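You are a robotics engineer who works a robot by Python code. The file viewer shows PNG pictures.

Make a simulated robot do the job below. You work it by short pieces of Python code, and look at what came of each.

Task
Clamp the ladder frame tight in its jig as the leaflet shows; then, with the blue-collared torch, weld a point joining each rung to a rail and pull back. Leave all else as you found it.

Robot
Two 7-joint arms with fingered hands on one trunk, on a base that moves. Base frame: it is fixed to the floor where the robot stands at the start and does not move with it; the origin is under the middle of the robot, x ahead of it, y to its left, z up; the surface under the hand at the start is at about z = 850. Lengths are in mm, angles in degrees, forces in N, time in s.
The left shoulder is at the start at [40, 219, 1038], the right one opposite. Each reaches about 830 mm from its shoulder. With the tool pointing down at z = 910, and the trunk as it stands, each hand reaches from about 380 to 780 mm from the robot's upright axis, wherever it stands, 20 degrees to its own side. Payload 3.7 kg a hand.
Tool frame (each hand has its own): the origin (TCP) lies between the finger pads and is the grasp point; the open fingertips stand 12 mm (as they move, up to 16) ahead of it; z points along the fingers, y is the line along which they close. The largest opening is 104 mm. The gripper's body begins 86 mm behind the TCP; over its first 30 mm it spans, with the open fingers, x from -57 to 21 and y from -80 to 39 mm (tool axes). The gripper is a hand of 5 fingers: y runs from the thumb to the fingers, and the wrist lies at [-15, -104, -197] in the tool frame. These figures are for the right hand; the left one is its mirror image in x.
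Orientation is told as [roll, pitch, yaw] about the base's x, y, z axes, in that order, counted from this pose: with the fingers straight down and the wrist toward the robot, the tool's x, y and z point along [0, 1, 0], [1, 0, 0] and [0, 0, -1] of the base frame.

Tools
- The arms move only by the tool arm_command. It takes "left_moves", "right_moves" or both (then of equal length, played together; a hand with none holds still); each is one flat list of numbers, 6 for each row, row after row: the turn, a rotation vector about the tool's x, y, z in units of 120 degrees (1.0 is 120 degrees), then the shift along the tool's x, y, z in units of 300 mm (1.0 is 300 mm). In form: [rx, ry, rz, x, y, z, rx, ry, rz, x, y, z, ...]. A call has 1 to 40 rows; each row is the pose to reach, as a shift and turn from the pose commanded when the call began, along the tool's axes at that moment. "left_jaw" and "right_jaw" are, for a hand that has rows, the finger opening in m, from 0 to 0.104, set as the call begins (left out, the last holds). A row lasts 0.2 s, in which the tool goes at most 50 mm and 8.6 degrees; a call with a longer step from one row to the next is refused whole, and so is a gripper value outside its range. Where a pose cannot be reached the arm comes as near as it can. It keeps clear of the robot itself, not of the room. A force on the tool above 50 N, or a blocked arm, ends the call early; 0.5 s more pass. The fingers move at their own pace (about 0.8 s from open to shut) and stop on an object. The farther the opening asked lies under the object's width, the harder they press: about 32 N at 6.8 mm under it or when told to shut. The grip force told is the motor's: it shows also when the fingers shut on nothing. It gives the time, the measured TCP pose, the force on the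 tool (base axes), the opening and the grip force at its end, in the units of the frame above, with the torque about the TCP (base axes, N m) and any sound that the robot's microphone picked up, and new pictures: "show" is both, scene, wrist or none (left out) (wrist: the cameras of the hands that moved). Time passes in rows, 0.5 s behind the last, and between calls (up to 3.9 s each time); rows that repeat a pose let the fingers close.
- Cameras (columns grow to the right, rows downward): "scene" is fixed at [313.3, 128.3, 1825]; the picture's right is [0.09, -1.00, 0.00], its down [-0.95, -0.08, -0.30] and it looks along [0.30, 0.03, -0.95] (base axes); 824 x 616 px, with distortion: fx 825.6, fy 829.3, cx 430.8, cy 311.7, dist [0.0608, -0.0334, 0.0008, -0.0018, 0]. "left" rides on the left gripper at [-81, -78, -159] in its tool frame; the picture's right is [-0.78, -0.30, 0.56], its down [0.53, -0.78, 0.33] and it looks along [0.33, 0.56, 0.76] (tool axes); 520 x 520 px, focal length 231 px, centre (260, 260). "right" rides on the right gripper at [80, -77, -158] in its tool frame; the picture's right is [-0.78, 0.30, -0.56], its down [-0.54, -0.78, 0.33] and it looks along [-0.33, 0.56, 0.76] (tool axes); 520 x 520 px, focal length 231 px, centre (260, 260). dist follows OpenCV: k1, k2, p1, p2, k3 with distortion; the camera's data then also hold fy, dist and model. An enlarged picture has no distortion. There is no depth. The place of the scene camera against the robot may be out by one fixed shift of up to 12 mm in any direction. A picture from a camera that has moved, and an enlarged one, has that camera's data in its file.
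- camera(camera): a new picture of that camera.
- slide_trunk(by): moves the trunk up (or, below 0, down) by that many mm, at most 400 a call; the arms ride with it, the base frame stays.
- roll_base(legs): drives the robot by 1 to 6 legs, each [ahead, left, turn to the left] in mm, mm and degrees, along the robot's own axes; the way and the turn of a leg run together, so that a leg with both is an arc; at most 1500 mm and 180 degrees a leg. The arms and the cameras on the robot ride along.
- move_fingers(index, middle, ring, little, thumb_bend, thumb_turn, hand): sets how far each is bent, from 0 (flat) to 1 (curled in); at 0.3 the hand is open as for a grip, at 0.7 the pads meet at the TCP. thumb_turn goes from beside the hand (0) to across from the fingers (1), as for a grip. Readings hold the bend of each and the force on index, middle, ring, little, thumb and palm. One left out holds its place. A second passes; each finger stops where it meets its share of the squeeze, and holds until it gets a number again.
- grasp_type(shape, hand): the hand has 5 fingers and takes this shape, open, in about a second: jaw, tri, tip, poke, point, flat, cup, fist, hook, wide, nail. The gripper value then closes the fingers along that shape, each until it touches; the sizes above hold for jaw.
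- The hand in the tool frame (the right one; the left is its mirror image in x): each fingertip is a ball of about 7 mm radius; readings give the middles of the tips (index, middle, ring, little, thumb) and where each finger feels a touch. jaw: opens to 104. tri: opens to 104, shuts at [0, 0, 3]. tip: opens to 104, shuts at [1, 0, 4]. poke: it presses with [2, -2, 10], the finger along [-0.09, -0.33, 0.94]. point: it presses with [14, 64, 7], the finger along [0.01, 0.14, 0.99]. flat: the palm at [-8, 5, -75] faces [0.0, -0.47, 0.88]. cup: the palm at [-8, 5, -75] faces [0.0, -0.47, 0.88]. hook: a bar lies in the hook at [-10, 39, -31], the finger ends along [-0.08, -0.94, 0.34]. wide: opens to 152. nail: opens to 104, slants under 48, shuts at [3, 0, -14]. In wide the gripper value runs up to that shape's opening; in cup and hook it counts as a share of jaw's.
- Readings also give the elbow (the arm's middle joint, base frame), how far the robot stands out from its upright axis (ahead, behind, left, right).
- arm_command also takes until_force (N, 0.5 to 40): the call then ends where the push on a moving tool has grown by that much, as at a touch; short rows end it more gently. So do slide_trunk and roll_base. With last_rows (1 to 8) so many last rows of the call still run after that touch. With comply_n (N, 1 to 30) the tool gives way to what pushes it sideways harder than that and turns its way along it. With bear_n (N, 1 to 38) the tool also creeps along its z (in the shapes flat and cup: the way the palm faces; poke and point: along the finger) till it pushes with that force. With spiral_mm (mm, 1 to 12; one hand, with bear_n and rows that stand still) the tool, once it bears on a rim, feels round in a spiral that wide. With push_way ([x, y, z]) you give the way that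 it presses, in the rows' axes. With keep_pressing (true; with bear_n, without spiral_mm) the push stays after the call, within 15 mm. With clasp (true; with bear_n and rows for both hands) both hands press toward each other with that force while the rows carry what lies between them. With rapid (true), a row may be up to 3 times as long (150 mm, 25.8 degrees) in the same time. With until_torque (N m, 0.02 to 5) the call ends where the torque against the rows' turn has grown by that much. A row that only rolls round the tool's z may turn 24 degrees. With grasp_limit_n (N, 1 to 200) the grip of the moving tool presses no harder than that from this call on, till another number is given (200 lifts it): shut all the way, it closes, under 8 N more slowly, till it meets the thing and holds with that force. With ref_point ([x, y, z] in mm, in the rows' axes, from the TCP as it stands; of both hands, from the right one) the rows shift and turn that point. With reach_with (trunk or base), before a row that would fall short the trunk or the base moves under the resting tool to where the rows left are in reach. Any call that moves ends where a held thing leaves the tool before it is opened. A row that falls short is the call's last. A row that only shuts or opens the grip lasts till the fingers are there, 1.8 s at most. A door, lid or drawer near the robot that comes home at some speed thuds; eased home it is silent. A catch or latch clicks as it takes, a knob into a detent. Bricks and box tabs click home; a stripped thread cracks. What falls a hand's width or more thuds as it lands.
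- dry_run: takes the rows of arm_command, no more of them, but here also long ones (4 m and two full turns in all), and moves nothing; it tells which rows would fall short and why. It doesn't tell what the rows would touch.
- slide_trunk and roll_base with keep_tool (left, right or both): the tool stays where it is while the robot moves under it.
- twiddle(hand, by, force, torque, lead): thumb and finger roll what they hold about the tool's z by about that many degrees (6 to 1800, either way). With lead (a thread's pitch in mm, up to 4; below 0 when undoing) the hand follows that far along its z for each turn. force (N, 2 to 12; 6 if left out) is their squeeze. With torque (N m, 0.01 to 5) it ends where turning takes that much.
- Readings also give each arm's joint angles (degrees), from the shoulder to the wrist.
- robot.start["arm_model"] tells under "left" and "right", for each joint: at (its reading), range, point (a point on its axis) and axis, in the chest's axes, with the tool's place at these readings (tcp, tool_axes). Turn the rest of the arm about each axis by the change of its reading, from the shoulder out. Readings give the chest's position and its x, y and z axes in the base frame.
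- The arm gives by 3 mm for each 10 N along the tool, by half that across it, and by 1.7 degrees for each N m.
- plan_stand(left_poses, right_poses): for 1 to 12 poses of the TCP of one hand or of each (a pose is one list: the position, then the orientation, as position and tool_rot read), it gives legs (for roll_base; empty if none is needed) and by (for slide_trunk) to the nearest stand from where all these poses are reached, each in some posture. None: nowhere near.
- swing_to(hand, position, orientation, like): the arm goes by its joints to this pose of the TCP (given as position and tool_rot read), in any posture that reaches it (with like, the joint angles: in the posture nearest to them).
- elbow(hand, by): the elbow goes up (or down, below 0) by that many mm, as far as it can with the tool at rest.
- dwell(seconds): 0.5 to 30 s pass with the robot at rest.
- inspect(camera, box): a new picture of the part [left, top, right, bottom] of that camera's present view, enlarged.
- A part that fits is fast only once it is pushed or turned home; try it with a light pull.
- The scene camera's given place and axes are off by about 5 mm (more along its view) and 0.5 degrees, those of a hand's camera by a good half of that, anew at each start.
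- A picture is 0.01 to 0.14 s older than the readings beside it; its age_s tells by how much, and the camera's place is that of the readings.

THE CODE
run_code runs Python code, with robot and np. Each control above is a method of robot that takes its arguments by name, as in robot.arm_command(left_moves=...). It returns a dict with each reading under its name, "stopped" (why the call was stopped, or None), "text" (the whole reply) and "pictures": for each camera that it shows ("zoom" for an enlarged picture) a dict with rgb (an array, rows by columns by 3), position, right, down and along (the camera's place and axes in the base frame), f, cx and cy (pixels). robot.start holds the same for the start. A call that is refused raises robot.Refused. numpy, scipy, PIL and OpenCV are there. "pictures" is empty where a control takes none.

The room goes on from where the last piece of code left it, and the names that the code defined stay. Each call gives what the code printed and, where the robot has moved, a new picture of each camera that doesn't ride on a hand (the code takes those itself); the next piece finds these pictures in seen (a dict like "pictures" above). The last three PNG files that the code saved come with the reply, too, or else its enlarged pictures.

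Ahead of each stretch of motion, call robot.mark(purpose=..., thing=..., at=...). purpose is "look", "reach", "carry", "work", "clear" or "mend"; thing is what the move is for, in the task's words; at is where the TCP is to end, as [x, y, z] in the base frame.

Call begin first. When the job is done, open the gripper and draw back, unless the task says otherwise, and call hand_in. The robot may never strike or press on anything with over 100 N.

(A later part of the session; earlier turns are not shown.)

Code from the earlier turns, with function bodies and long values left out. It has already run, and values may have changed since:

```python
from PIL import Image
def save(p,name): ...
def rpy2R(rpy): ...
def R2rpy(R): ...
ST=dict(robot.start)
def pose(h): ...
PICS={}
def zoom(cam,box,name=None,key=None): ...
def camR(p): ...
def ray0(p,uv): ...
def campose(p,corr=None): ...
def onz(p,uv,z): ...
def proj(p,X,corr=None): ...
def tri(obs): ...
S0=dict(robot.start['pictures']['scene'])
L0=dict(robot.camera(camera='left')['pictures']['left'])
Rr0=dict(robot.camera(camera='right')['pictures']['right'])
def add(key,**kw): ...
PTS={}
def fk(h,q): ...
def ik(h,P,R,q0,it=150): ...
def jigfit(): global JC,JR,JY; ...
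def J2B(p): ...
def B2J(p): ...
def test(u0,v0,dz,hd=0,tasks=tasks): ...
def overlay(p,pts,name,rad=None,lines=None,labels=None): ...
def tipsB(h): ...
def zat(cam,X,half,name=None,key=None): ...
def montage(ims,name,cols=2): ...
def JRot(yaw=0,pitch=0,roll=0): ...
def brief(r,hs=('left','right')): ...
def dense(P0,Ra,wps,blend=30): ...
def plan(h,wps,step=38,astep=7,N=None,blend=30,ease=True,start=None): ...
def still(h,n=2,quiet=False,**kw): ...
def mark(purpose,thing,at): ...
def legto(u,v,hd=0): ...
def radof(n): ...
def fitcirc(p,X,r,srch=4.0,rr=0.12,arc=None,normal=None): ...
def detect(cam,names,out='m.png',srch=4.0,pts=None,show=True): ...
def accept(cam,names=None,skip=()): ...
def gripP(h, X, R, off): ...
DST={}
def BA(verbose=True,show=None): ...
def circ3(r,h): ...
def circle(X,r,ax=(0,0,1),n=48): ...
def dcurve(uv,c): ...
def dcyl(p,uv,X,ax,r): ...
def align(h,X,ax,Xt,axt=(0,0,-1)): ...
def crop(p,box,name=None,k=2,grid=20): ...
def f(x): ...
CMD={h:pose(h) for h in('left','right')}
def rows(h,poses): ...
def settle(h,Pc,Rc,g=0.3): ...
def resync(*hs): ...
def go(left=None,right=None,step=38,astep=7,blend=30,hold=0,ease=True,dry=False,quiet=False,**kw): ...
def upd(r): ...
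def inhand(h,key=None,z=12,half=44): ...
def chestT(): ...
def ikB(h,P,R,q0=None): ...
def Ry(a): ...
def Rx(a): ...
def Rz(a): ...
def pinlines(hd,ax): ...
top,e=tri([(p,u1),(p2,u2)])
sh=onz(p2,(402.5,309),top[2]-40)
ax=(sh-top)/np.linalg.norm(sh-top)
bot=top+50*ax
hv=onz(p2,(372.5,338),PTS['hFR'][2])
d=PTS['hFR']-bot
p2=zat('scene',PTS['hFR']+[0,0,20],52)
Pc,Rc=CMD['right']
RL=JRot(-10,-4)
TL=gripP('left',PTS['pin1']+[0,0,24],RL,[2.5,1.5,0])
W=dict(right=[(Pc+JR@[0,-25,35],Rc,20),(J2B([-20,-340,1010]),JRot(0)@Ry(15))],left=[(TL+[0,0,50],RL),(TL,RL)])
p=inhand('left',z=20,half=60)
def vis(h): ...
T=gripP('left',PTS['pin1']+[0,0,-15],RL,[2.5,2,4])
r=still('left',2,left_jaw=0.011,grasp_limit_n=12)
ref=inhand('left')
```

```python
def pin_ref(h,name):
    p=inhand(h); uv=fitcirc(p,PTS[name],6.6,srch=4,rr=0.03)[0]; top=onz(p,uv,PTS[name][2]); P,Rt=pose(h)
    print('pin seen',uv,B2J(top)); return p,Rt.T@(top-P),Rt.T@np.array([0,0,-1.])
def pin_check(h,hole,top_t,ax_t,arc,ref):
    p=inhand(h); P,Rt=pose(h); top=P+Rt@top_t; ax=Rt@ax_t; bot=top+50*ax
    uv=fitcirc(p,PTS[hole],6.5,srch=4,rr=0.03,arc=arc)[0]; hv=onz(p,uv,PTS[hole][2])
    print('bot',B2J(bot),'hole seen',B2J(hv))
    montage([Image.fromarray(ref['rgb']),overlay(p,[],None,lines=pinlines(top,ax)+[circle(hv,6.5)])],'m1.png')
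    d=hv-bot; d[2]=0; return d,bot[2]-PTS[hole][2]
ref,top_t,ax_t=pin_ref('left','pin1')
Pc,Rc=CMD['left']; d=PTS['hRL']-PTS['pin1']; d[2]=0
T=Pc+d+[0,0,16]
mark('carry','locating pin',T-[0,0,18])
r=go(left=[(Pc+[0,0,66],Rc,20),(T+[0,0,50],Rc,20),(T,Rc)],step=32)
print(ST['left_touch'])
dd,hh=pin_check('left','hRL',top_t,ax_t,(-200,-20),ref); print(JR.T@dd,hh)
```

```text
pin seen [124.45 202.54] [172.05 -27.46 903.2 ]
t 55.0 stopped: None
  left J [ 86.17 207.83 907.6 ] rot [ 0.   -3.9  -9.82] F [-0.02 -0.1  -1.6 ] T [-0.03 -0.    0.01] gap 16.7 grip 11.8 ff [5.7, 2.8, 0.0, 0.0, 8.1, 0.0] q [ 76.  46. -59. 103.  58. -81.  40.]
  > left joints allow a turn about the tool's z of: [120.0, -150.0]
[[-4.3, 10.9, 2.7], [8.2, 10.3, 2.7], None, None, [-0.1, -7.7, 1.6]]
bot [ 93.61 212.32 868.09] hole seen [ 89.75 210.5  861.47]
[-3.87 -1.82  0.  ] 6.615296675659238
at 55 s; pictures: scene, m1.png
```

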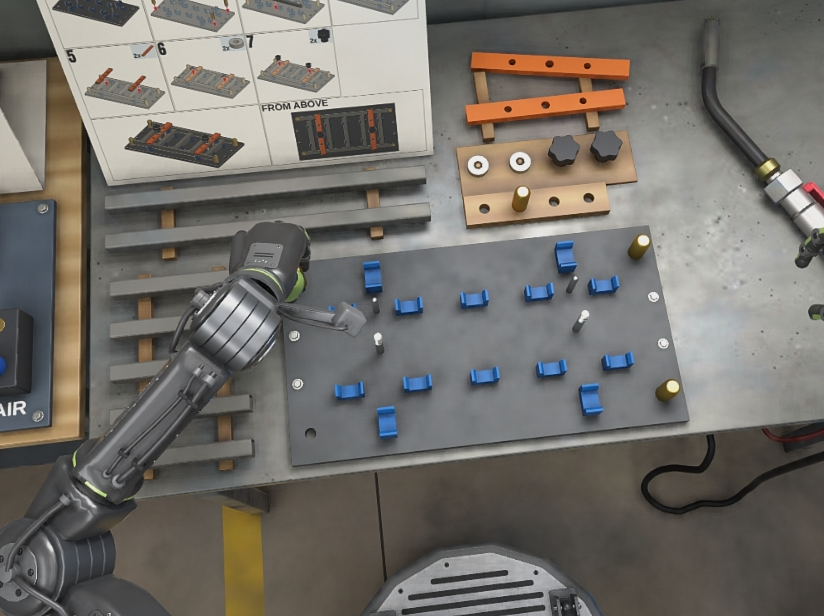

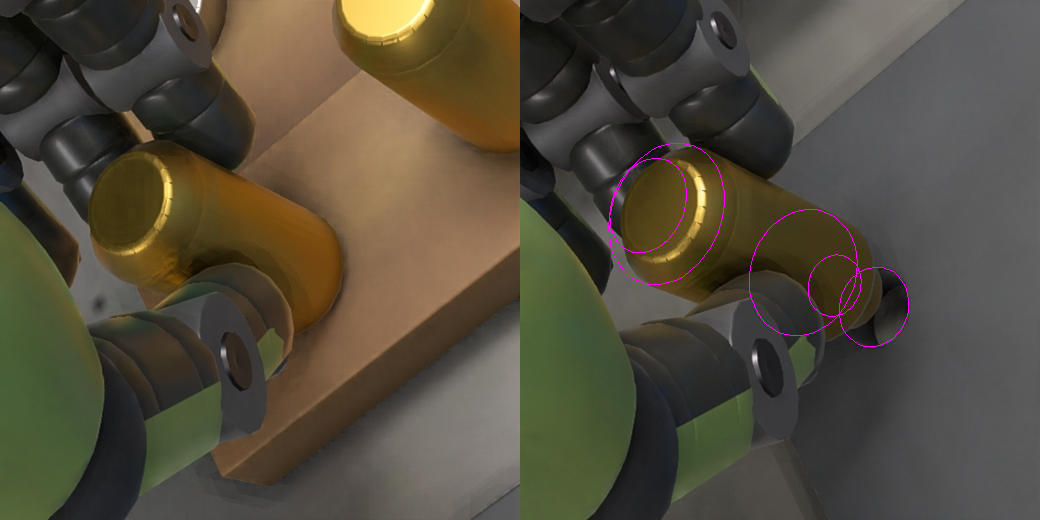

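```python
MOUNT={}
for h,p0 in(('left',L0),('right',Rr0)):
    P0,Rt0=p0['tool']; MOUNT[h]=(Rt0.T@(p0['position']-P0),Rt0.T@camR(p0)); print(h,MOUNT[h][0])
def tpose(p):
    t,M=MOUNT[p['cam']]; Rt=camR(p)@M.T; return p['position']-Rt@t,Rt
def snap(h):
    p=dict(robot.camera(camera=h)['pictures'][h]);p['cam']=h; return p
def now(h): return tpose(snap(h))
print('ref pose',B2J(tpose(ref)[0]),'now',B2J(now('left')[0]),'ST',B2J(pose('left')[0]),'CMD',B2J(CMD['left'][0]))
def inhand(h,key=None,z=12,half=44):
    P,Rt=now(h); return zat(h,P+Rt@np.array([0,0,z]),half,None,key)
def tipsB(h):
    P,R=now(h); return [P+R@np.array(t) for t in ST[h+'_fingertips']]
def pin_ref(h,name,p=None):
    p=p or inhand(h); uv=fitcirc(p,PTS[name],6.6,srch=4,rr=0.03)[0]; top=onz(p,uv,PTS[name][2]); P,Rt=tpose(p)
    print('pin seen',uv,B2J(top),'in tool',Rt.T@(top-P)); return p,Rt.T@(top-P),Rt.T@np.array([0,0,-1.])
def pin_check(h,hole,top_t,ax_t,arc,ref):
    p=inhand(h); P,Rt=tpose(p); top=P+Rt@top_t; ax=Rt@ax_t; bot=top+50*ax
    uv=fitcirc(p,PTS[hole],6.5,srch=4,rr=0.03,arc=arc)[0]; hv=onz(p,uv,PTS[hole][2])
    print('bot',B2J(bot),'hole seen',B2J(hv))
    montage([Image.fromarray(ref['rgb']),overlay(p,[],None,lines=pinlines(top,ax)+[circle(hv,6.5)])],'m1.png')
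    d=hv-bot; d[2]=0; return d,bot[2]-PTS[hole][2]
ref,top_t,ax_t=pin_ref('left','pin1',ref)
dd,hh=pin_check('left','hRL',top_t,ax_t,(-200,-20),ref); print(JR.T@dd,hh)
```

```text
left [ -81.8   -77.78 -160.96]
right [  80.94  -76.62 -157.43]
ref pose [166.22 -29.72 890.5 ] now [ 86.8  209.42 904.84] ST [ 86.17 207.83 907.6 ] CMD [ 86.5  208.56 908.09]
pin seen [124.45 202.54] [172.05 -27.46 903.2 ] in tool [  3.24   6.21 -12.3 ]
bot [ 92.66 211.61 867.53] hole seen [ 89.84 210.62 861.47]
[-2.82 -0.99  0.  ] 6.060820091367077
at 55 s; pictures: m1.png
```

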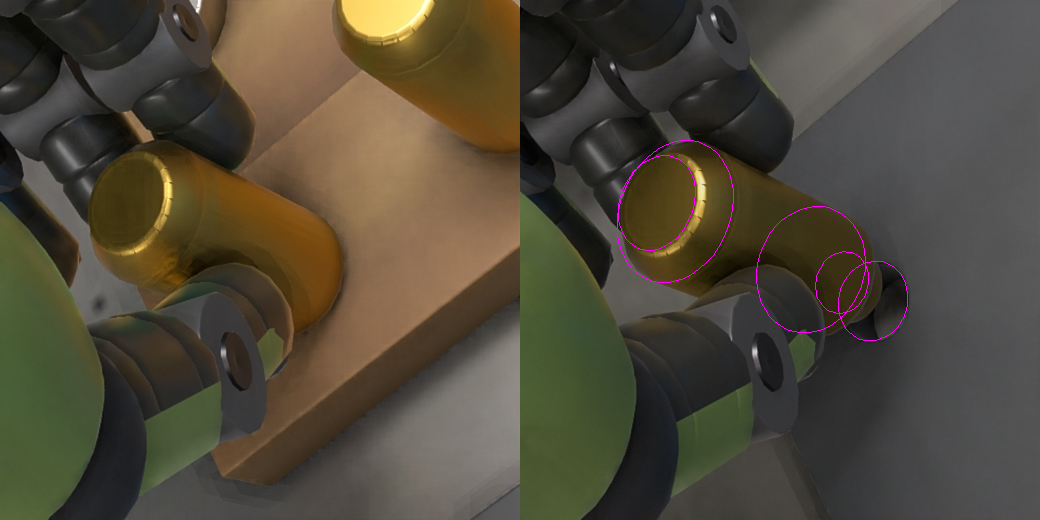

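```python
for h in('left','right'):
    S={}
    for k,p in PICS.items():
        if p['cam']==h: S[tuple(np.round(p['position'],1))]=p['tool'][1].T@(p['position']-p['tool'][0])
    A=np.array(list(S.values())); print(h,len(A),A.mean(0),A.std(0))
MOUNT['left']=(np.array([-81,-78,-159.]),MOUNT['left'][1]); MOUNT['right']=(np.array([80,-77,-158.]),MOUNT['right'][1])
Pc,Rc=CMD['left']; T=Pc+JR@[-1.8,-0.4,0]
r=go(left=[(T-[0,0,2],Rc,1),(T-[0,0,22],Rc)],step=3,ease=False,until_force=4)
print(ST['left_touch'],B2J(now('left')[0]))
save(inhand('left'),'m1.png')
```

```text
left 3 [ -81.61  -78.07 -159.73] [0.36 0.4  0.97]
right 9 [  80.03  -76.59 -157.86] [0.97 0.63 0.82]
t 57.4 stopped: stopped in row 8 (left hand): the force on the tool changed by as much as was asked; the commanded pose now lies on the row's line, as far along as the tool got
  left J [ 86.23 207.62 888.7 ] rot [ 0.   -4.   -9.92] F [1.74 1.48 1.7 ] T [-0.01  0.    0.01] gap 15.1 grip 11.7 ff [6.8, 4.1, 0.0, 0.0, 8.4, 0.0] q [ 74.  46. -60. 104.  56. -79.  40.]
  > left joints allow a turn about the tool's z of: [130.0, -160.0]
  > stopped in row 8 (left hand): the force on the tool changed by as much as was asked; the commanded pose now lies on the row's line, as far along as the tool got
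[[-4.4, 10.0, 3.8], [8.4, 9.7, 2.8], None, None, [1.0, -7.7, 2.1]] [ 86.43 209.25 890.26]
at 57 s; pictures: scene, m1.png
```

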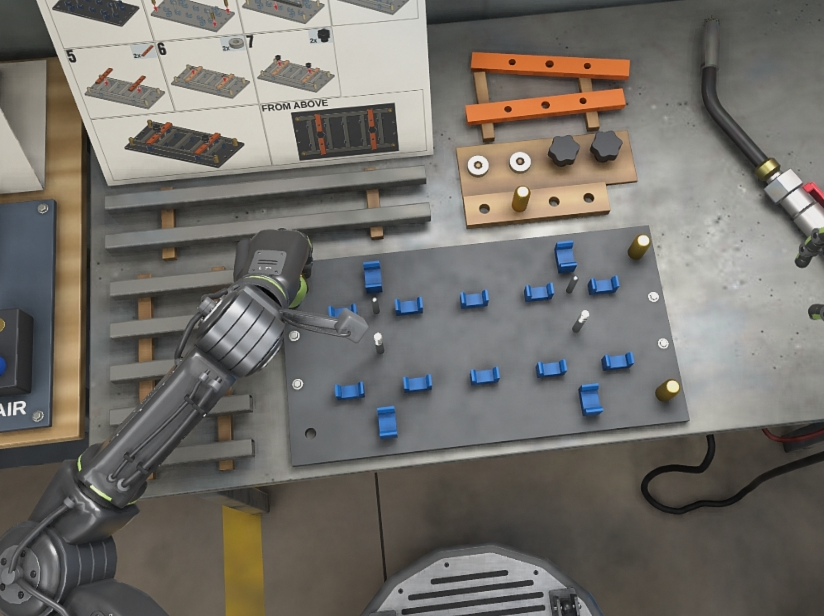

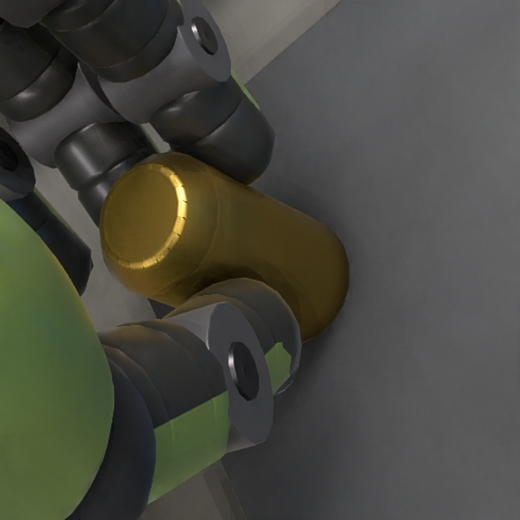

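```python
def refine(h,g=0.25):
    P,Rt=now(h); Pc,Rc=CMD[h]
    if np.linalg.norm(ST[h+'_force'])<4: CMD[h]=(Pc+g*(P-Pc),Rc)
Pc,Rc=CMD['left']
RL=JRot(-20,-4); T=gripP('left',PTS['pin2']+[0,0,-15],RL,[2.5,2,4])
print(ikB('left',T,RL),ikB('left',J2B([-92,208,890]),RL),ikB('left',J2B([-92,208,940]),RL))
mark('clear','locating pin',Pc+[0,0,50])
still('left',1,left_jaw=0.038,quiet=True); refine('left')
mark('reach','locating pin',T)
go(left=[(Pc+[0,0,60],Rc,25),(T+[0,0,62],RL,25),(T+[0,0,20],RL,5),(T,RL)],step=32); refine('left')
p=inhand('left'); overlay(p,tipsB('left')+[PTS['pin2']],'m1.png',7)
uv=fitcirc(p,PTS['pin2'],6.4,srch=4,rr=0.03)[0]; P,Rt=tpose(p); print(Rt.T@(onz(p,uv,PTS['pin2'][2])-P),B2J(P),B2J(T))
```

```text
(array([ 90.,  -2., -78.,  54.,  58., -66.,  38.]), np.float64(0.0), 21, array([-119.54,  203.72, 1035.61])) (array([ 81.,  71., -68., 141.,  67., -74.,  51.]), np.float64(0.0), 3, array([-314.6 ,  525.4 , 1022.14])) (array([ 95.,  70., -71., 138.,  78., -77.,  50.]), np.float64(0.0), 6, array([-308.89,  522.64, 1051.78]))
t 62.1 stopped: None
  left J [168.39 -77.36 892.6 ] rot [  0.2   -3.8  -20.12] F [ 0.13 -0.33  0.3 ] T [-0.01  0.01  0.  ] gap 37.2 grip 0.0 ff [0.0, 0.0, 0.0, 0.0, 0.0, 0.0] q [ 92.  -1. -80.  55.  61. -66.  39.]
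  > left joints allow a turn about the tool's z of: [50.0, -50.0]
[  4.23   2.42 -11.05] [166.75 -77.97 891.97] [167.41 -76.89 892.03]
at 62 s; pictures: scene, m1.png
```

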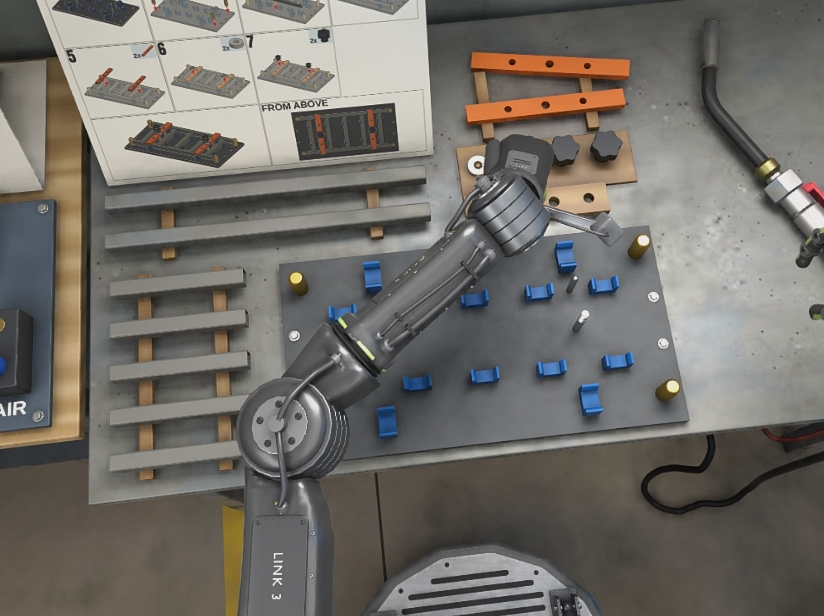

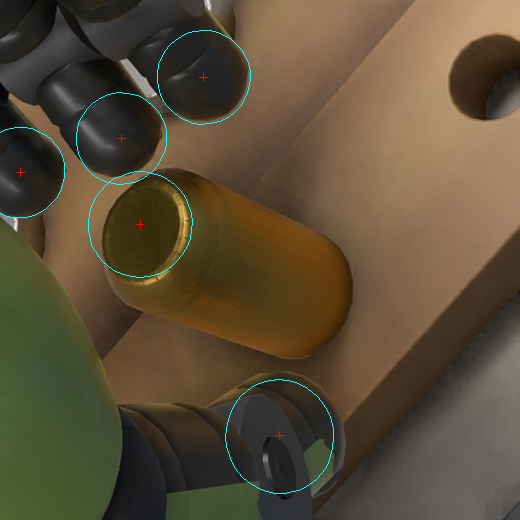

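```python
r=still('left',2,left_jaw=0.011,grasp_limit_n=12); print(circ3(r,'left'))
ref=inhand('left')
Pc,Rc=CMD['left']
Q=Rz(-18); T=np.r_[PTS['hFL'][:2],PTS['pin2'][2]]+Q@(Pc-PTS['pin2'])+[0,0,16]; Rn=Q@Rc
print(ikB('left',T,Rn))
W=[(Pc+[0,0,75],Rc,25),(T+[0,0,60],Rn,25),(T,Rn)]
go(left=W,dry=True)
mark('carry','locating pin',T-[0,0,18])
r=go(left=W,step=34)
print(ST['left_touch'])
P,Rt=tpose(ref); uv=fitcirc(ref,PTS['pin2'],6.4,srch=4,rr=0.03)[0]; top_t=Rt.T@(onz(ref,uv,P[2]+11.0)-P); ax_t=Rt.T@[0,0,-1.]; print(top_t)
dd,hh=pin_check('left','hFL',top_t,ax_t,(-220,-40),ref); print(JR.T@dd,hh)
```

```text
t 63.3 stopped: None
  left J [168.31 -77.24 892.4 ] rot [  0.2   -3.8  -20.12] F [-0.19  0.55  0.6 ] T [0.01 0.04 0.  ] gap 14.1 grip 12.7 ff [5.2, 4.2, 0.0, 0.1, 9.2, 0.1] q [ 92.  -1. -80.  55.  61. -66.  39.]
  > left joints allow a turn about the tool's z of: [50.0, -50.0]
(array([3.16, 1.89]), np.float64(9.849785316009037))
(array([ 83.,  74., -66., 134.,  85., -66.,  24.]), np.float64(0.0), 10, array([-333.04,  532.26, 1026.41]))
16 rows; every row is in reach
left fingertips at the last pose, as now bent (base frame): [[455.0, 262.0, 907.0], [464.0, 278.0, 906.0], [465.0, 295.0, 908.0], [474.0, 308.0, 921.0], [434.0, 278.0, 906.0]]
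t 67.7 stopped: None
  left J [-93.27 211.06 908.  ] rot [  0.    -3.9  -37.92] F [-0.2   0.04 -1.3 ] T [0.02 0.03 0.01] gap 14.2 grip 11.5 ff [4.4, 5.7, 0.1, 0.0, 9.1, 0.0] q [ 86.  74. -68. 134.  85. -66.  25.]
  > left joints allow a turn about the tool's z of: [200.0, -130.0]
[[-3.4, 9.0, 2.9], [9.4, 11.6, 3.0], None, None, [1.5, -6.8, 3.8]]
[  5.31   5.49 -10.63]
bot [-86.68 213.22 868.06] hole seen [-88.99 211.58 861.46]
[-2.32 -1.64  0.  ] 6.601759617257585
at 68 s; pictures: scene, m1.png
```

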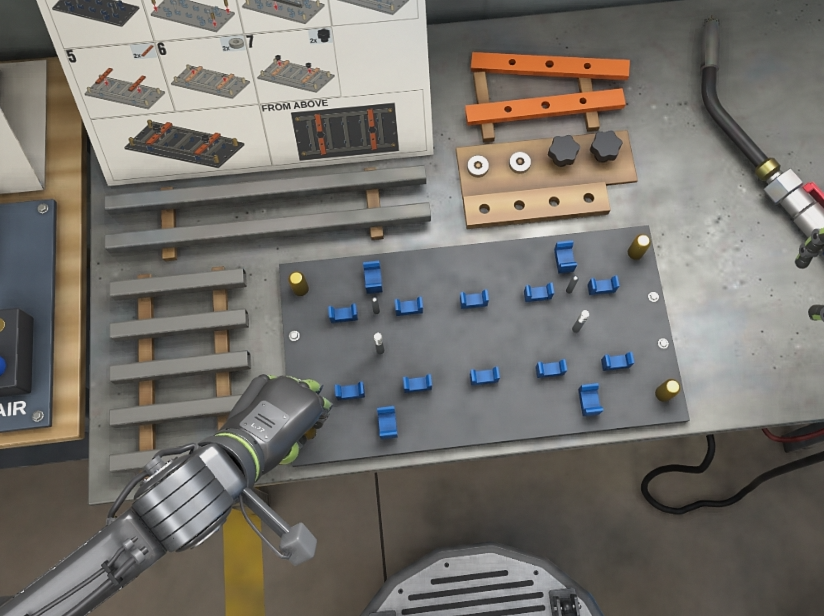

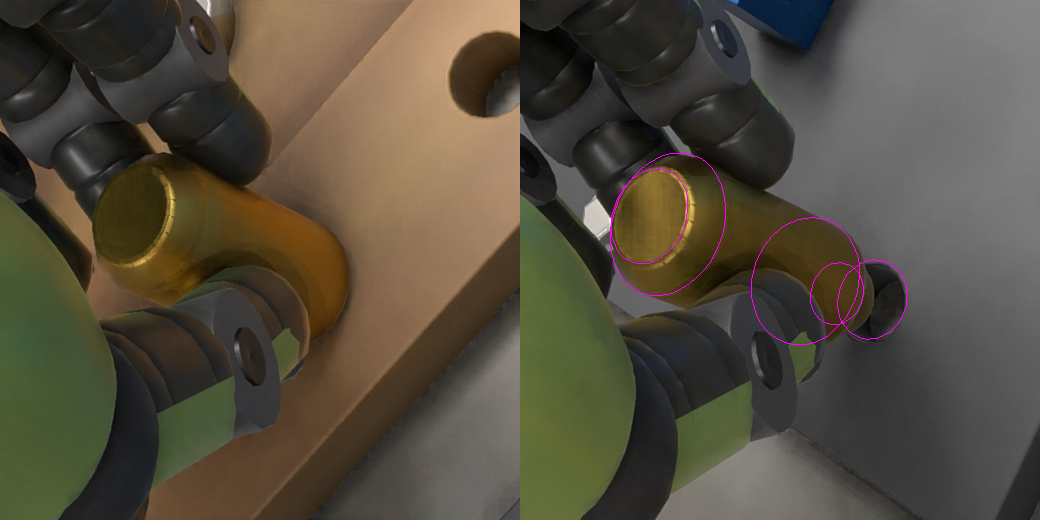

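```python
Pc,Rc=CMD['left']; T=Pc+JR@[-1.2,-1.3,0]
r=go(left=[(T-[0,0,2],Rc,1),(T-[0,0,22],Rc)],step=3,ease=False,until_force=4)
print(ST['left_touch'],B2J(now('left')[0]))
save(inhand('left'),'m1.png')
zoom('scene',[95,155,275,290],'m2.png','S1a'); zoom('scene',[280,140,460,275],'m3.png','S1b')
```

```text
t 70.1 stopped: stopped in row 8 (left hand): the force on the tool changed by as much as was asked; the commanded pose now lies on the row's line, as far along as the tool got
  left J [-95.27 209.34 890.  ] rot [  0.    -3.9  -37.92] F [-1.1   0.13  0.  ] T [0.   0.   0.03] gap 13.9 grip 11.8 ff [4.8, 6.3, 0.0, 0.0, 9.0, 0.0] q [ 83.  75. -69. 135.  82. -63.  25.]
  > left joints allow a turn about the tool's z of: [210.0, -130.0]
  > stopped in row 8 (left hand): the force on the tool changed by as much as was asked; the commanded pose now lies on the row's line, as far along as the tool got
[[-3.2, 8.9, 3.0], [8.4, 10.1, 3.8], None, None, [-0.2, -7.2, 2.4]] [-95.09 210.46 889.1 ]
at 70 s; pictures: scene, m1.png, m2.png, m3.png
```

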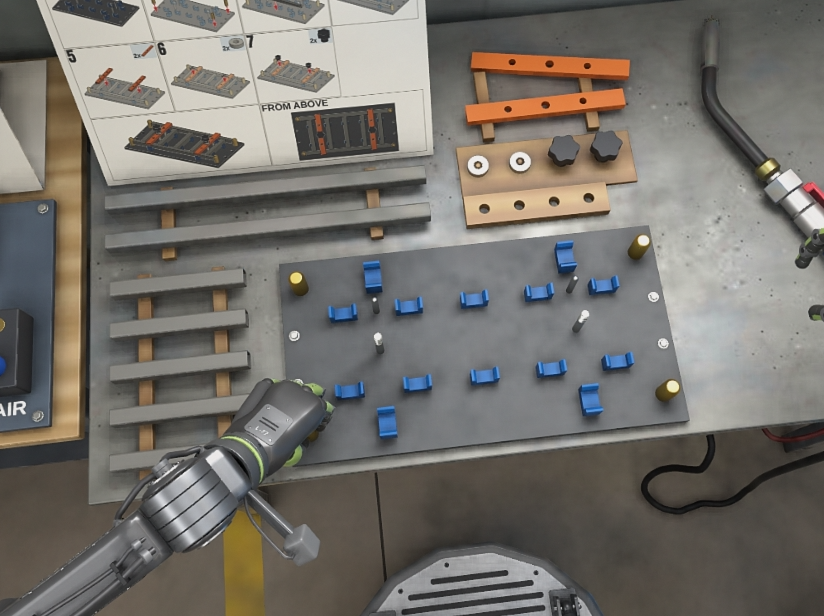

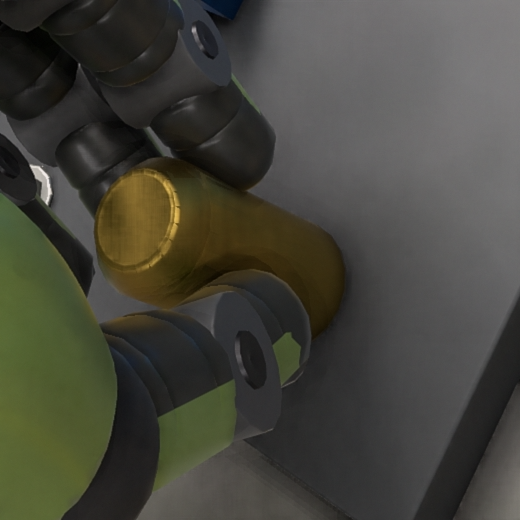

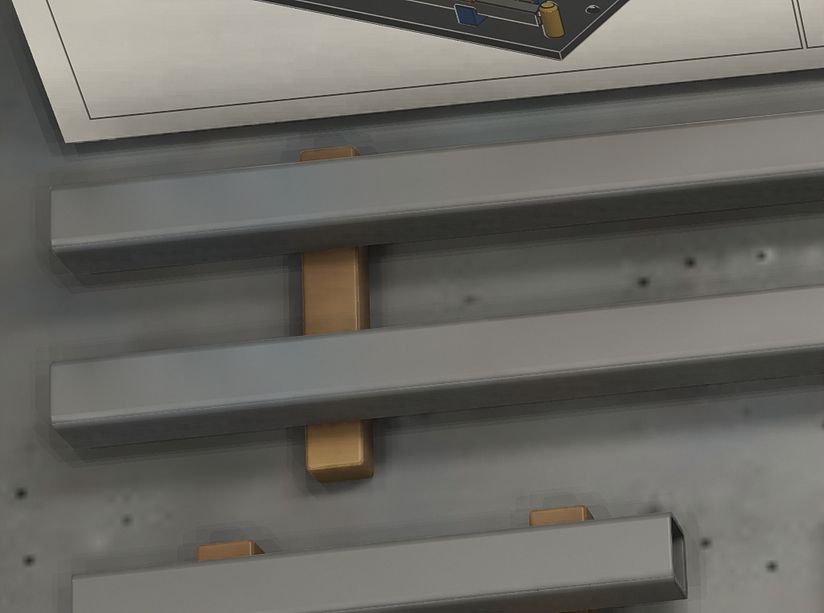

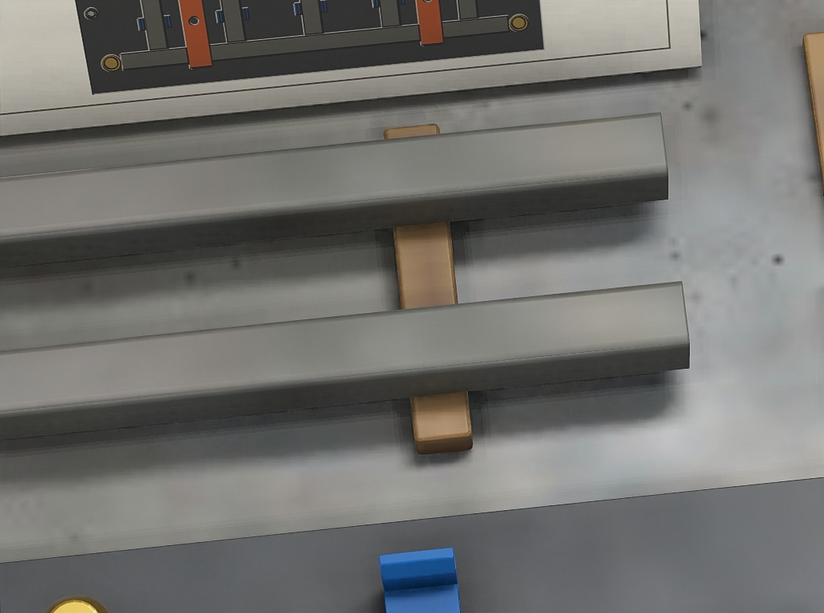

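```python
A,B=PICS['S1a'],PICS['S1b']
for z in(878,880,882):
    print(z,[B2J(onz(p_,uv,z))[:2].round(1).tolist() for p_,uv in[(A,(51,363)),(A,(52,421)),(B,(682,282)),(B,(688,340)),(A,(51,187)),(A,(53,246)),(B,(661,113)),(B,(667,171))]])
print('bottom',[B2J(onz(B,(689,368),z)) for z in(858,860,862)])
print('leaf bottom',B2J(onz(A,(65,142),851)),B2J(onz(B,(701,67),851)))
print('leaf TR',[(B2J(a),b) for a,b in[tri([(S0,(433,155)),(L0,(301,162)),(Rr0,(109,86))])]])
# point higher on the leaflet: right end of the line between rows 2 and 3, and top right corner
o,Rc_=campose(L0); print('top corner ray',[B2J(o+Rc_@ray0(L0,(184,18))*t) for t in(300,350,400,450)])
pz=zat('scene',J2B([-90,-120,872]),52,None,'S1c'); crop(pz,(300,180,520,420),'m1.png',3)
pz=zat('scene',J2B([0,0,872]),70,'m2.png','S1d')
crop(PICS['R0a'],(50,320,170,440),'m3.png',6,grid=10)
```

```text
878 [[179.9, 440.9], [162.9, 440.6], [180.3, 39.8], [162.8, 40.2], [232.5, 440.9], [214.6, 440.4], [232.4, 39.8], [214.4, 40.1]]
880 [[179.0, 440.2], [162.0, 439.9], [179.3, 40.0], [161.9, 40.3], [231.5, 440.2], [213.6, 439.7], [231.4, 39.9], [213.4, 40.2]]
882 [[178.0, 439.4], [161.1, 439.2], [178.4, 40.1], [161.0, 40.4], [230.5, 439.5], [212.6, 438.9], [230.3, 40.0], [212.4, 40.4]]
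bottom [array([163.11,  39.67, 858.  ]), array([162.25,  39.8 , 860.  ]), array([161.38,  39.92, 862.  ])]
leaf bottom [260.14 446.7  851.  ] [259.78  24.91 851.  ]
leaf TR [(array([261.02,  26.57, 850.47]), [1.61, 3.48, 3.93])]
top corner ray [array([ 292.63,   45.78, 1135.08]), array([ 364.84,   32.54, 1123.44]), array([ 437.05,   19.3 , 1111.79]), array([ 509.25,    6.06, 1100.15])]
at 70 s; pictures: m1.png, m2.png, m3.png
```

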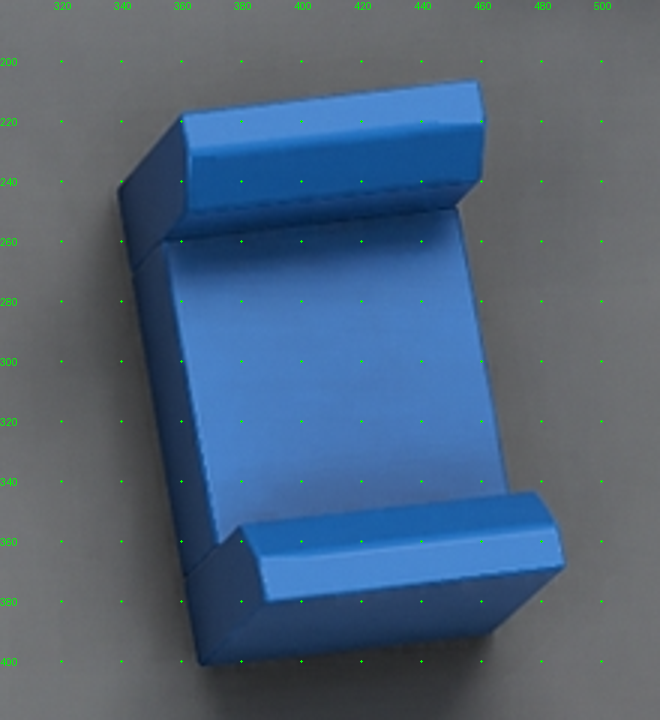

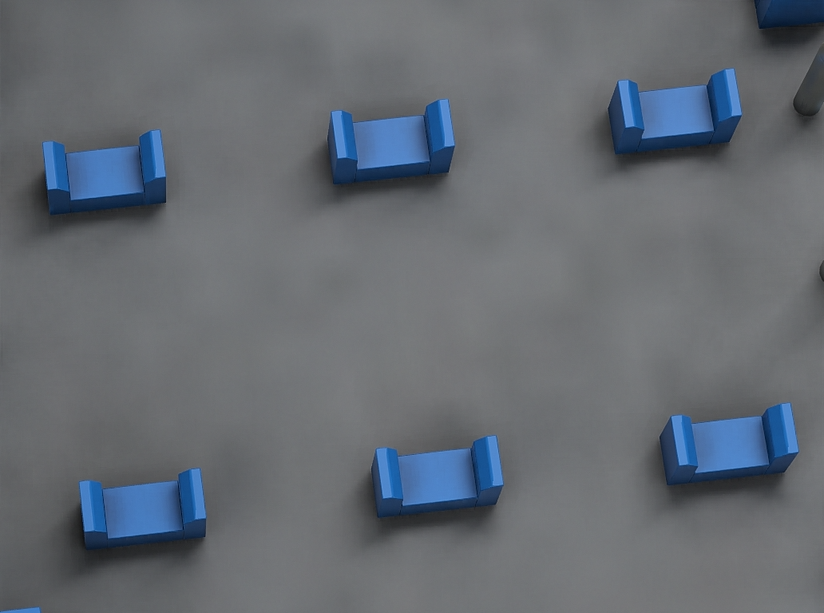

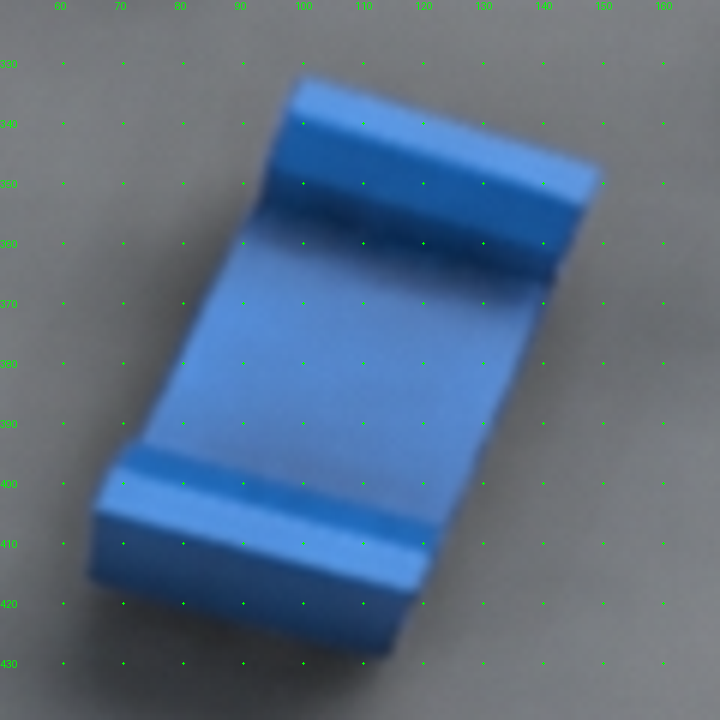

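```python
p=PICS['S1c']; zp=861.5
def zfor(p,uv,xy):
    o,Rc_=campose(p); d=Rc_@ray0(p,uv); t=((xy[:2]-o[:2])@d[:2])/(d[:2]@d[:2]); return B2J(o+t*d)
for b_,t_ in[((339,242),(360,217)),((366,401),(388,380)),((463,390),(487,368))]:
    X=onz(p,b_,zp); print(B2J(X),zfor(p,t_,X))
for uv in[(343,271),(361,372)]: print('inner bottom',B2J(onz(p,uv,zp)))
print('floor',zfor(p,(354,260),onz(p,(343,271),zp)))
for uv in[(363,232),(461,220),(386,365),(485,354)]: print('top inner',B2J(onz(p,uv,879.5)))
print(tri([(p,(360,217)),(PICS['R0a'],(100,332))]),tri([(p,(354,260)),(PICS['R0a'],(91,356))]))
p=PICS['S1d']
for a_,b_ in[((49,214),(167,202)),((333,183),(449,172)),((615,153),(729,142)),((85,549),(206,536)),((378,517),(497,505)),((666,485),(785,471))]:
    X=B2J(onz(p,a_,zp));Y=B2J(onz(p,b_,zp)); print(X,Y,(X[1]+Y[1])/2)
p=PICS['S0a']
for a_,b_ in[((397,223),(468,216)),((437,434),(510,425))]:
    X=B2J(onz(p,a_,zp));Y=B2J(onz(p,b_,zp)); print(X,Y,(X[1]+Y[1])/2)
p=PICS['S0b']
for a_,b_ in[((279,220),(352,213)),((295,426),(370,418))]:
    X=B2J(onz(p,a_,zp));Y=B2J(onz(p,b_,zp)); print(X,Y,(X[1]+Y[1])/2)
```

```text
[ -73.65 -110.29  861.5 ] [ -73.62 -110.27  884.74]
[-106.27 -110.22  861.5 ] [-106.32 -110.26  884.51]
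[-106.28 -129.95  861.5 ] [-106.22 -129.91  884.78]
inner bottom [ -79.63 -110.1   861.5 ]
inner bottom [-100.37 -110.22  861.5 ]
floor [ -79.78 -110.22  872.81]
top inner [ -75.65 -111.5   879.5 ]
top inner [ -75.45 -131.31  879.5 ]
top inner [-102.52 -111.48  879.5 ]
top inner [-102.56 -131.28  879.5 ]
(array([529.91, -35.8 , 888.88]), [0.62, 0.62]) (array([523.78, -37.27, 874.76]), [0.0, 0.0])
[ 41.44  96.66 861.5 ] [ 41.24  63.4  861.5 ] 80.02610963689149
[ 41.59  16.37 861.5 ] [ 41.16 -16.51 861.5 ] -0.07061678583557907
[ 41.51 -63.87 861.5 ] [ 41.14 -96.42 861.5 ] -80.14545428528754
[-54.67  96.7  861.5 ] [-54.81  63.54 861.5 ] 80.1200759961538
[-54.86  16.21 861.5 ] [-55.21 -16.61 861.5 ] -0.2032798784935519
[-54.89 -63.5  861.5 ] [-54.69 -96.64 861.5 ] -80.06895667312305
[  41.44 -144.15  861.5 ] [  41.16 -176.09  861.5 ] -160.12036250740647
[ -55.12 -144.79  861.5 ] [ -54.75 -176.86  861.5 ] -160.8248191503356
[ 41.97 177.13 861.5 ] [ 41.58 143.74 861.5 ] 160.434585572245
[-54.03 177.62 861.5 ] [-54.19 144.24 861.5 ] 160.92855940322863
at 70 s; pictures: none, as the robot has not moved
```

```python
Pc,Rc=CMD['left']
mark('clear','locating pin',Pc+[0,0,50])
still('left',1,left_jaw=0.034,quiet=True); refine('left')
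RL=JRot(0); T=gripP('left',J2B([171,240,875]),RL,[3,1,0])
mark('reach','rail',T)
go(left=[(Pc+[0,0,55],Rc,25),(T+[0,0,65],RL,25),(T+[0,0,30],RL)],step=34); refine('left')
detect('left',['w1','w2','bn1','studL','studR'],'m3.png')
pl=zat('left',J2B([196,40,870]),44,None,'l_rail1'); crop(pl,(100,100,420,420),'m1.png',2.5)
p=inhand('left',z=20,half=60); overlay(p,tipsB('left'),'m2.png',7,lines=[[J2B([u,v,879.5]) for v in(150,330)] for u in(161,181,213,233)])
```

```text
t 74.9 stopped: None
  left J [172.06 236.45 905.5 ] rot [-0.2   0.    0.18] F [0.03 0.61 1.3 ] T [ 0.02 -0.   -0.03] gap 35.5 grip 0.0 ff [0.0, 0.0, 0.0, 0.0, 0.0, 0.1] q [ 89.  38. -75.  76.  63. -74.  38.]
  > left joints allow a turn about the tool's z of: [70.0, -90.0]
at 75 s; pictures: scene, m1.png, m2.png
```

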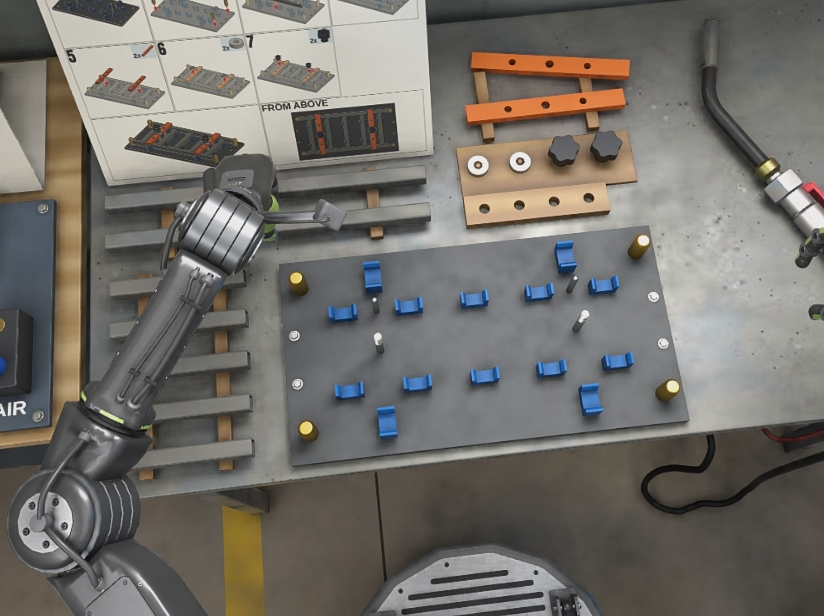

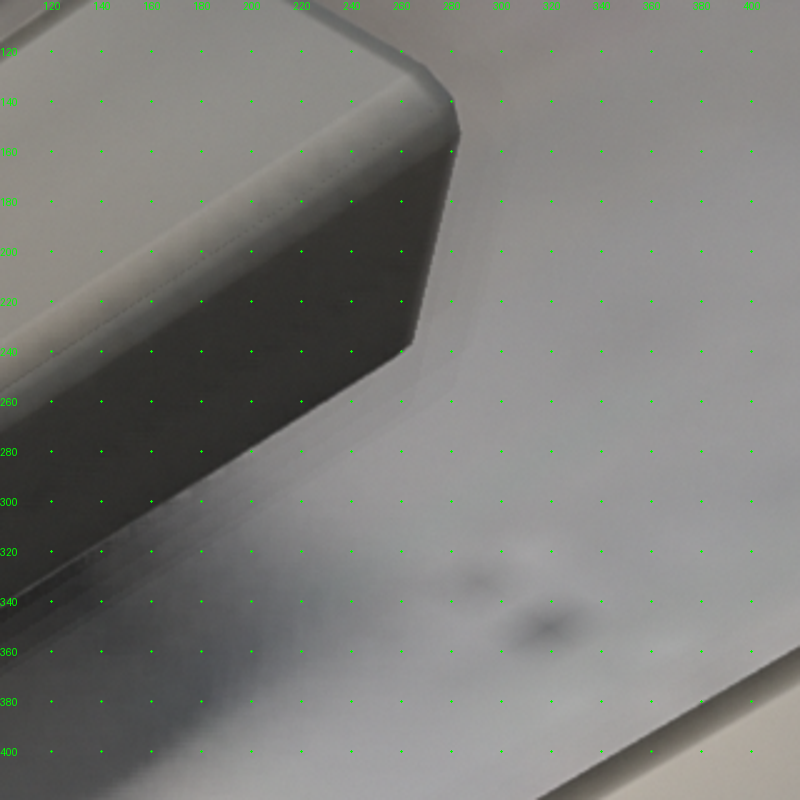

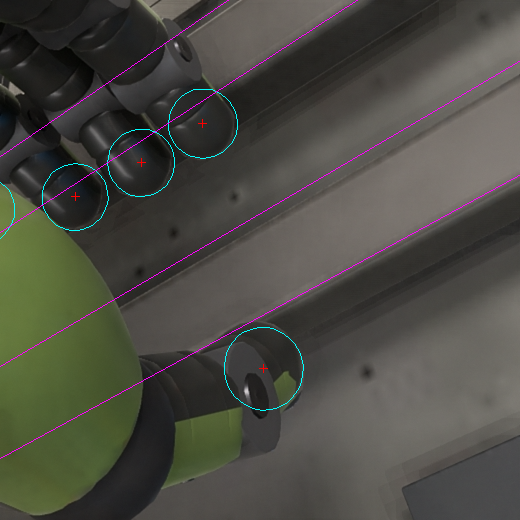

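```python
T=gripP('left',J2B([171.2,240,873.5]),RL,[3,1,0])
go(left=[(T,RL)],step=12,quiet=True); refine('left')
r=still('left',2,left_jaw=0.012,grasp_limit_n=25)
print(ST['left_touch'],ST['left_fingertips'])
a=zat('scene',J2B([171,440,878]),52);b=zat('scene',J2B([171,40,878]),52)
def box(c,ex,ey,ez,hx,hy,hz):
    V=lambda i,j,k:c+i*hx*ex+j*hy*ey+k*hz*ez
    return [[V(-1,-1,1),V(1,-1,1),V(1,1,1),V(-1,1,1),V(-1,-1,1)],[V(-1,-1,-1),V(1,-1,-1),V(1,1,-1),V(-1,1,-1),V(-1,-1,-1)]]+[[V(i,j,-1),V(i,j,1)] for i in(-1,1) for j in(-1,1)]
L=box(J2B([171.3,240.3,868.7]),*JR.T,9,200,9)
montage([overlay(a,[],None,lines=L).crop((262,156,562,456)).resize((600,600)),overlay(b,[],None,lines=L).crop((262,156,562,456)).resize((600,600))],'m1.png')
```

```text
t 77.9 stopped: None
  left J [170.63 236.95 873.6 ] rot [-0.2   0.   -0.22] F [ 0.86 -0.28  0.7 ] T [ 0.03 -0.02 -0.11] gap 14.7 grip 16.8 ff [9.8, 6.0, 2.7, 0.0, 18.5, 0.0] q [ 86.  38. -75.  77.  61. -72.  39.]
  > left joints allow a turn about the tool's z of: [70.0, -90.0]
[[-5.1, 9.7, 3.7], [11.2, 10.2, 4.4], [28.1, 9.3, -0.5], None, [-0.8, -9.9, 2.0]] [[-5.5, 14.2, 4.1], [10.4, 14.2, 4.0], [28.1, 13.6, -0.6], [42.9, 11.3, -12.2], [-1.7, -15.0, 2.1]]
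at 78 s; pictures: scene, m1.png
```

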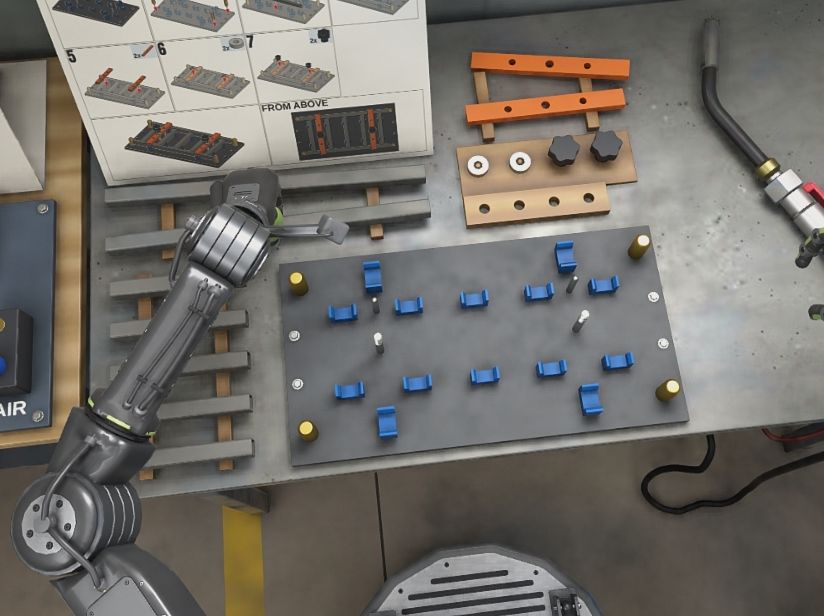

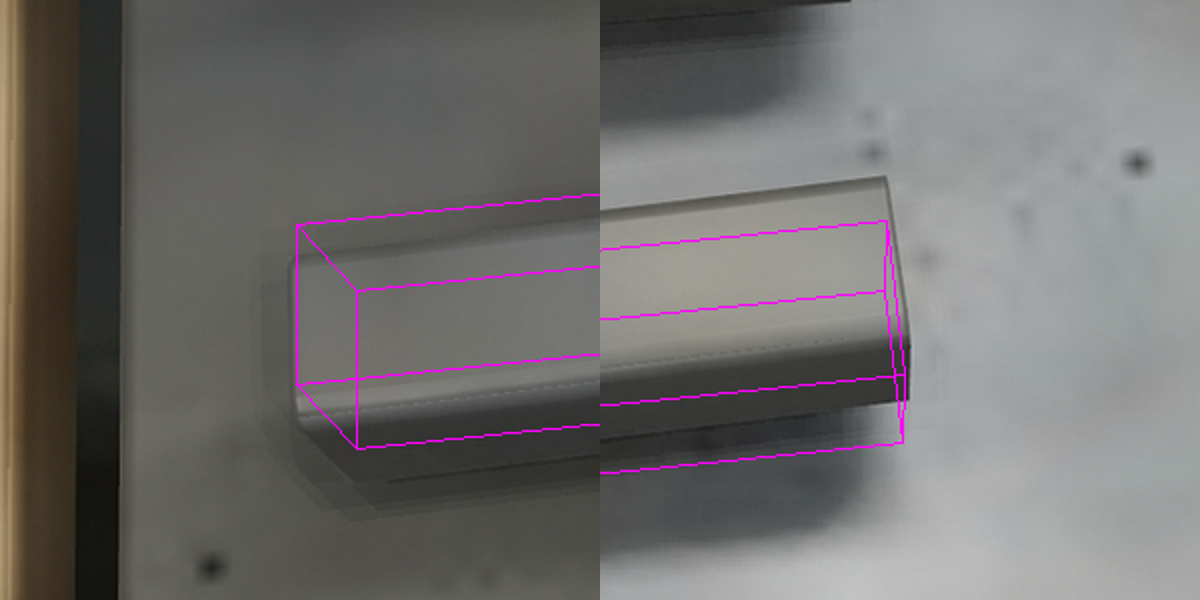

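```python
def profile(c,ey,w=10,r=3.0,ez=np.array([0,0,1.])):
    ey=ey/np.linalg.norm(ey); ex=np.cross(ey,ez);ex/=np.linalg.norm(ex);ez=np.cross(ex,ey); pts=[]
    for k,(i,j) in enumerate([(1,1),(-1,1),(-1,-1),(1,-1)]):
        for t in np.radians(np.linspace(90*k,90*k+90,6)): pts.append(c+ex*(i*(w-r)+r*np.cos(t))+ez*(j*(w-r)+r*np.sin(t)))
    return pts+[pts[0]]
def tubelines(p,A,B,r=3.0):
    ey=B-A; a=np.array(profile(A,ey,r=r)); b=np.array(profile(B,ey,r=r)); o,_=campose(p)
    n=np.cross(A-o,ey); ang=((a-o)@n)/np.linalg.norm(np.cross(a-o,ey),axis=1)
    return [a,b]+[np.linspace(a[i],b[i],20) for i in(ang.argmin(),ang.argmax())]
def showends(A,B,name,cams=('scene',),half=110):
    ims=[];ps=[]
    for cam in cams:
        for X in(A,B):
            s=snap(cam) if cam!='scene' else S0; o,Rc_=campose(s); u,v=proj(s,X); H,W=s['rgb'].shape[:2]
            if (X-o)@Rc_[:,2]<20 or not(5<u<W-5 and 5<v<H-5): continue
            p=zat(cam,X,52 if cam=='scene' else 44); u,v=proj(p,X); hh=half if cam=='scene' else int(half*1.6); bx=(int(u-hh),int(v-hh),int(u+hh),int(v+hh))
            ims.append(crop(overlay(p,[],None,lines=tubelines(p,A,B)),bx,None,250/hh)); ps.append(p)
    montage(ims,name,2 if len(ims)!=3 else 3); return ps
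Pc,Rc=CMD['left']; C0=J2B([171.6,240.2,869.5]); Q=Rz(-1.3)
Ct=J2B([90,0,917]); T=Ct+Q@(Pc-C0); Rn=Q@Rc
mark('carry','rail',T-[0,0,33])
r=go(left=[(Pc+[0,0,68],Rc,25),(T+[0,0,20],Rn,15),(T,Rn)],step=26)
print(ST['left_touch'])
ps=showends(J2B([90,200,917]),J2B([90,-200,917]),'m1.png',('scene','left'))
```

```text
t 81.2 stopped: None
  left J [ 87.76  -2.76 919.7 ] rot [ 0.    0.   -1.52] F [ 0.45  0.21 -3.3 ] T [-0.02  0.02 -0.04] gap 14.7 grip 14.2 ff [6.2, 4.0, 1.8, 0.0, 11.9, 0.0] q [ 94.  13. -79.  85.  58. -89.  68.]
  > left joints allow a turn about the tool's z of: [110.0, -80.0]
[[-6.4, 10.1, 4.3], [9.8, 9.7, 4.0], [27.0, 7.8, 0.6], None, [0.1, -9.6, 2.8]]
at 81 s; pictures: scene, m1.png
```

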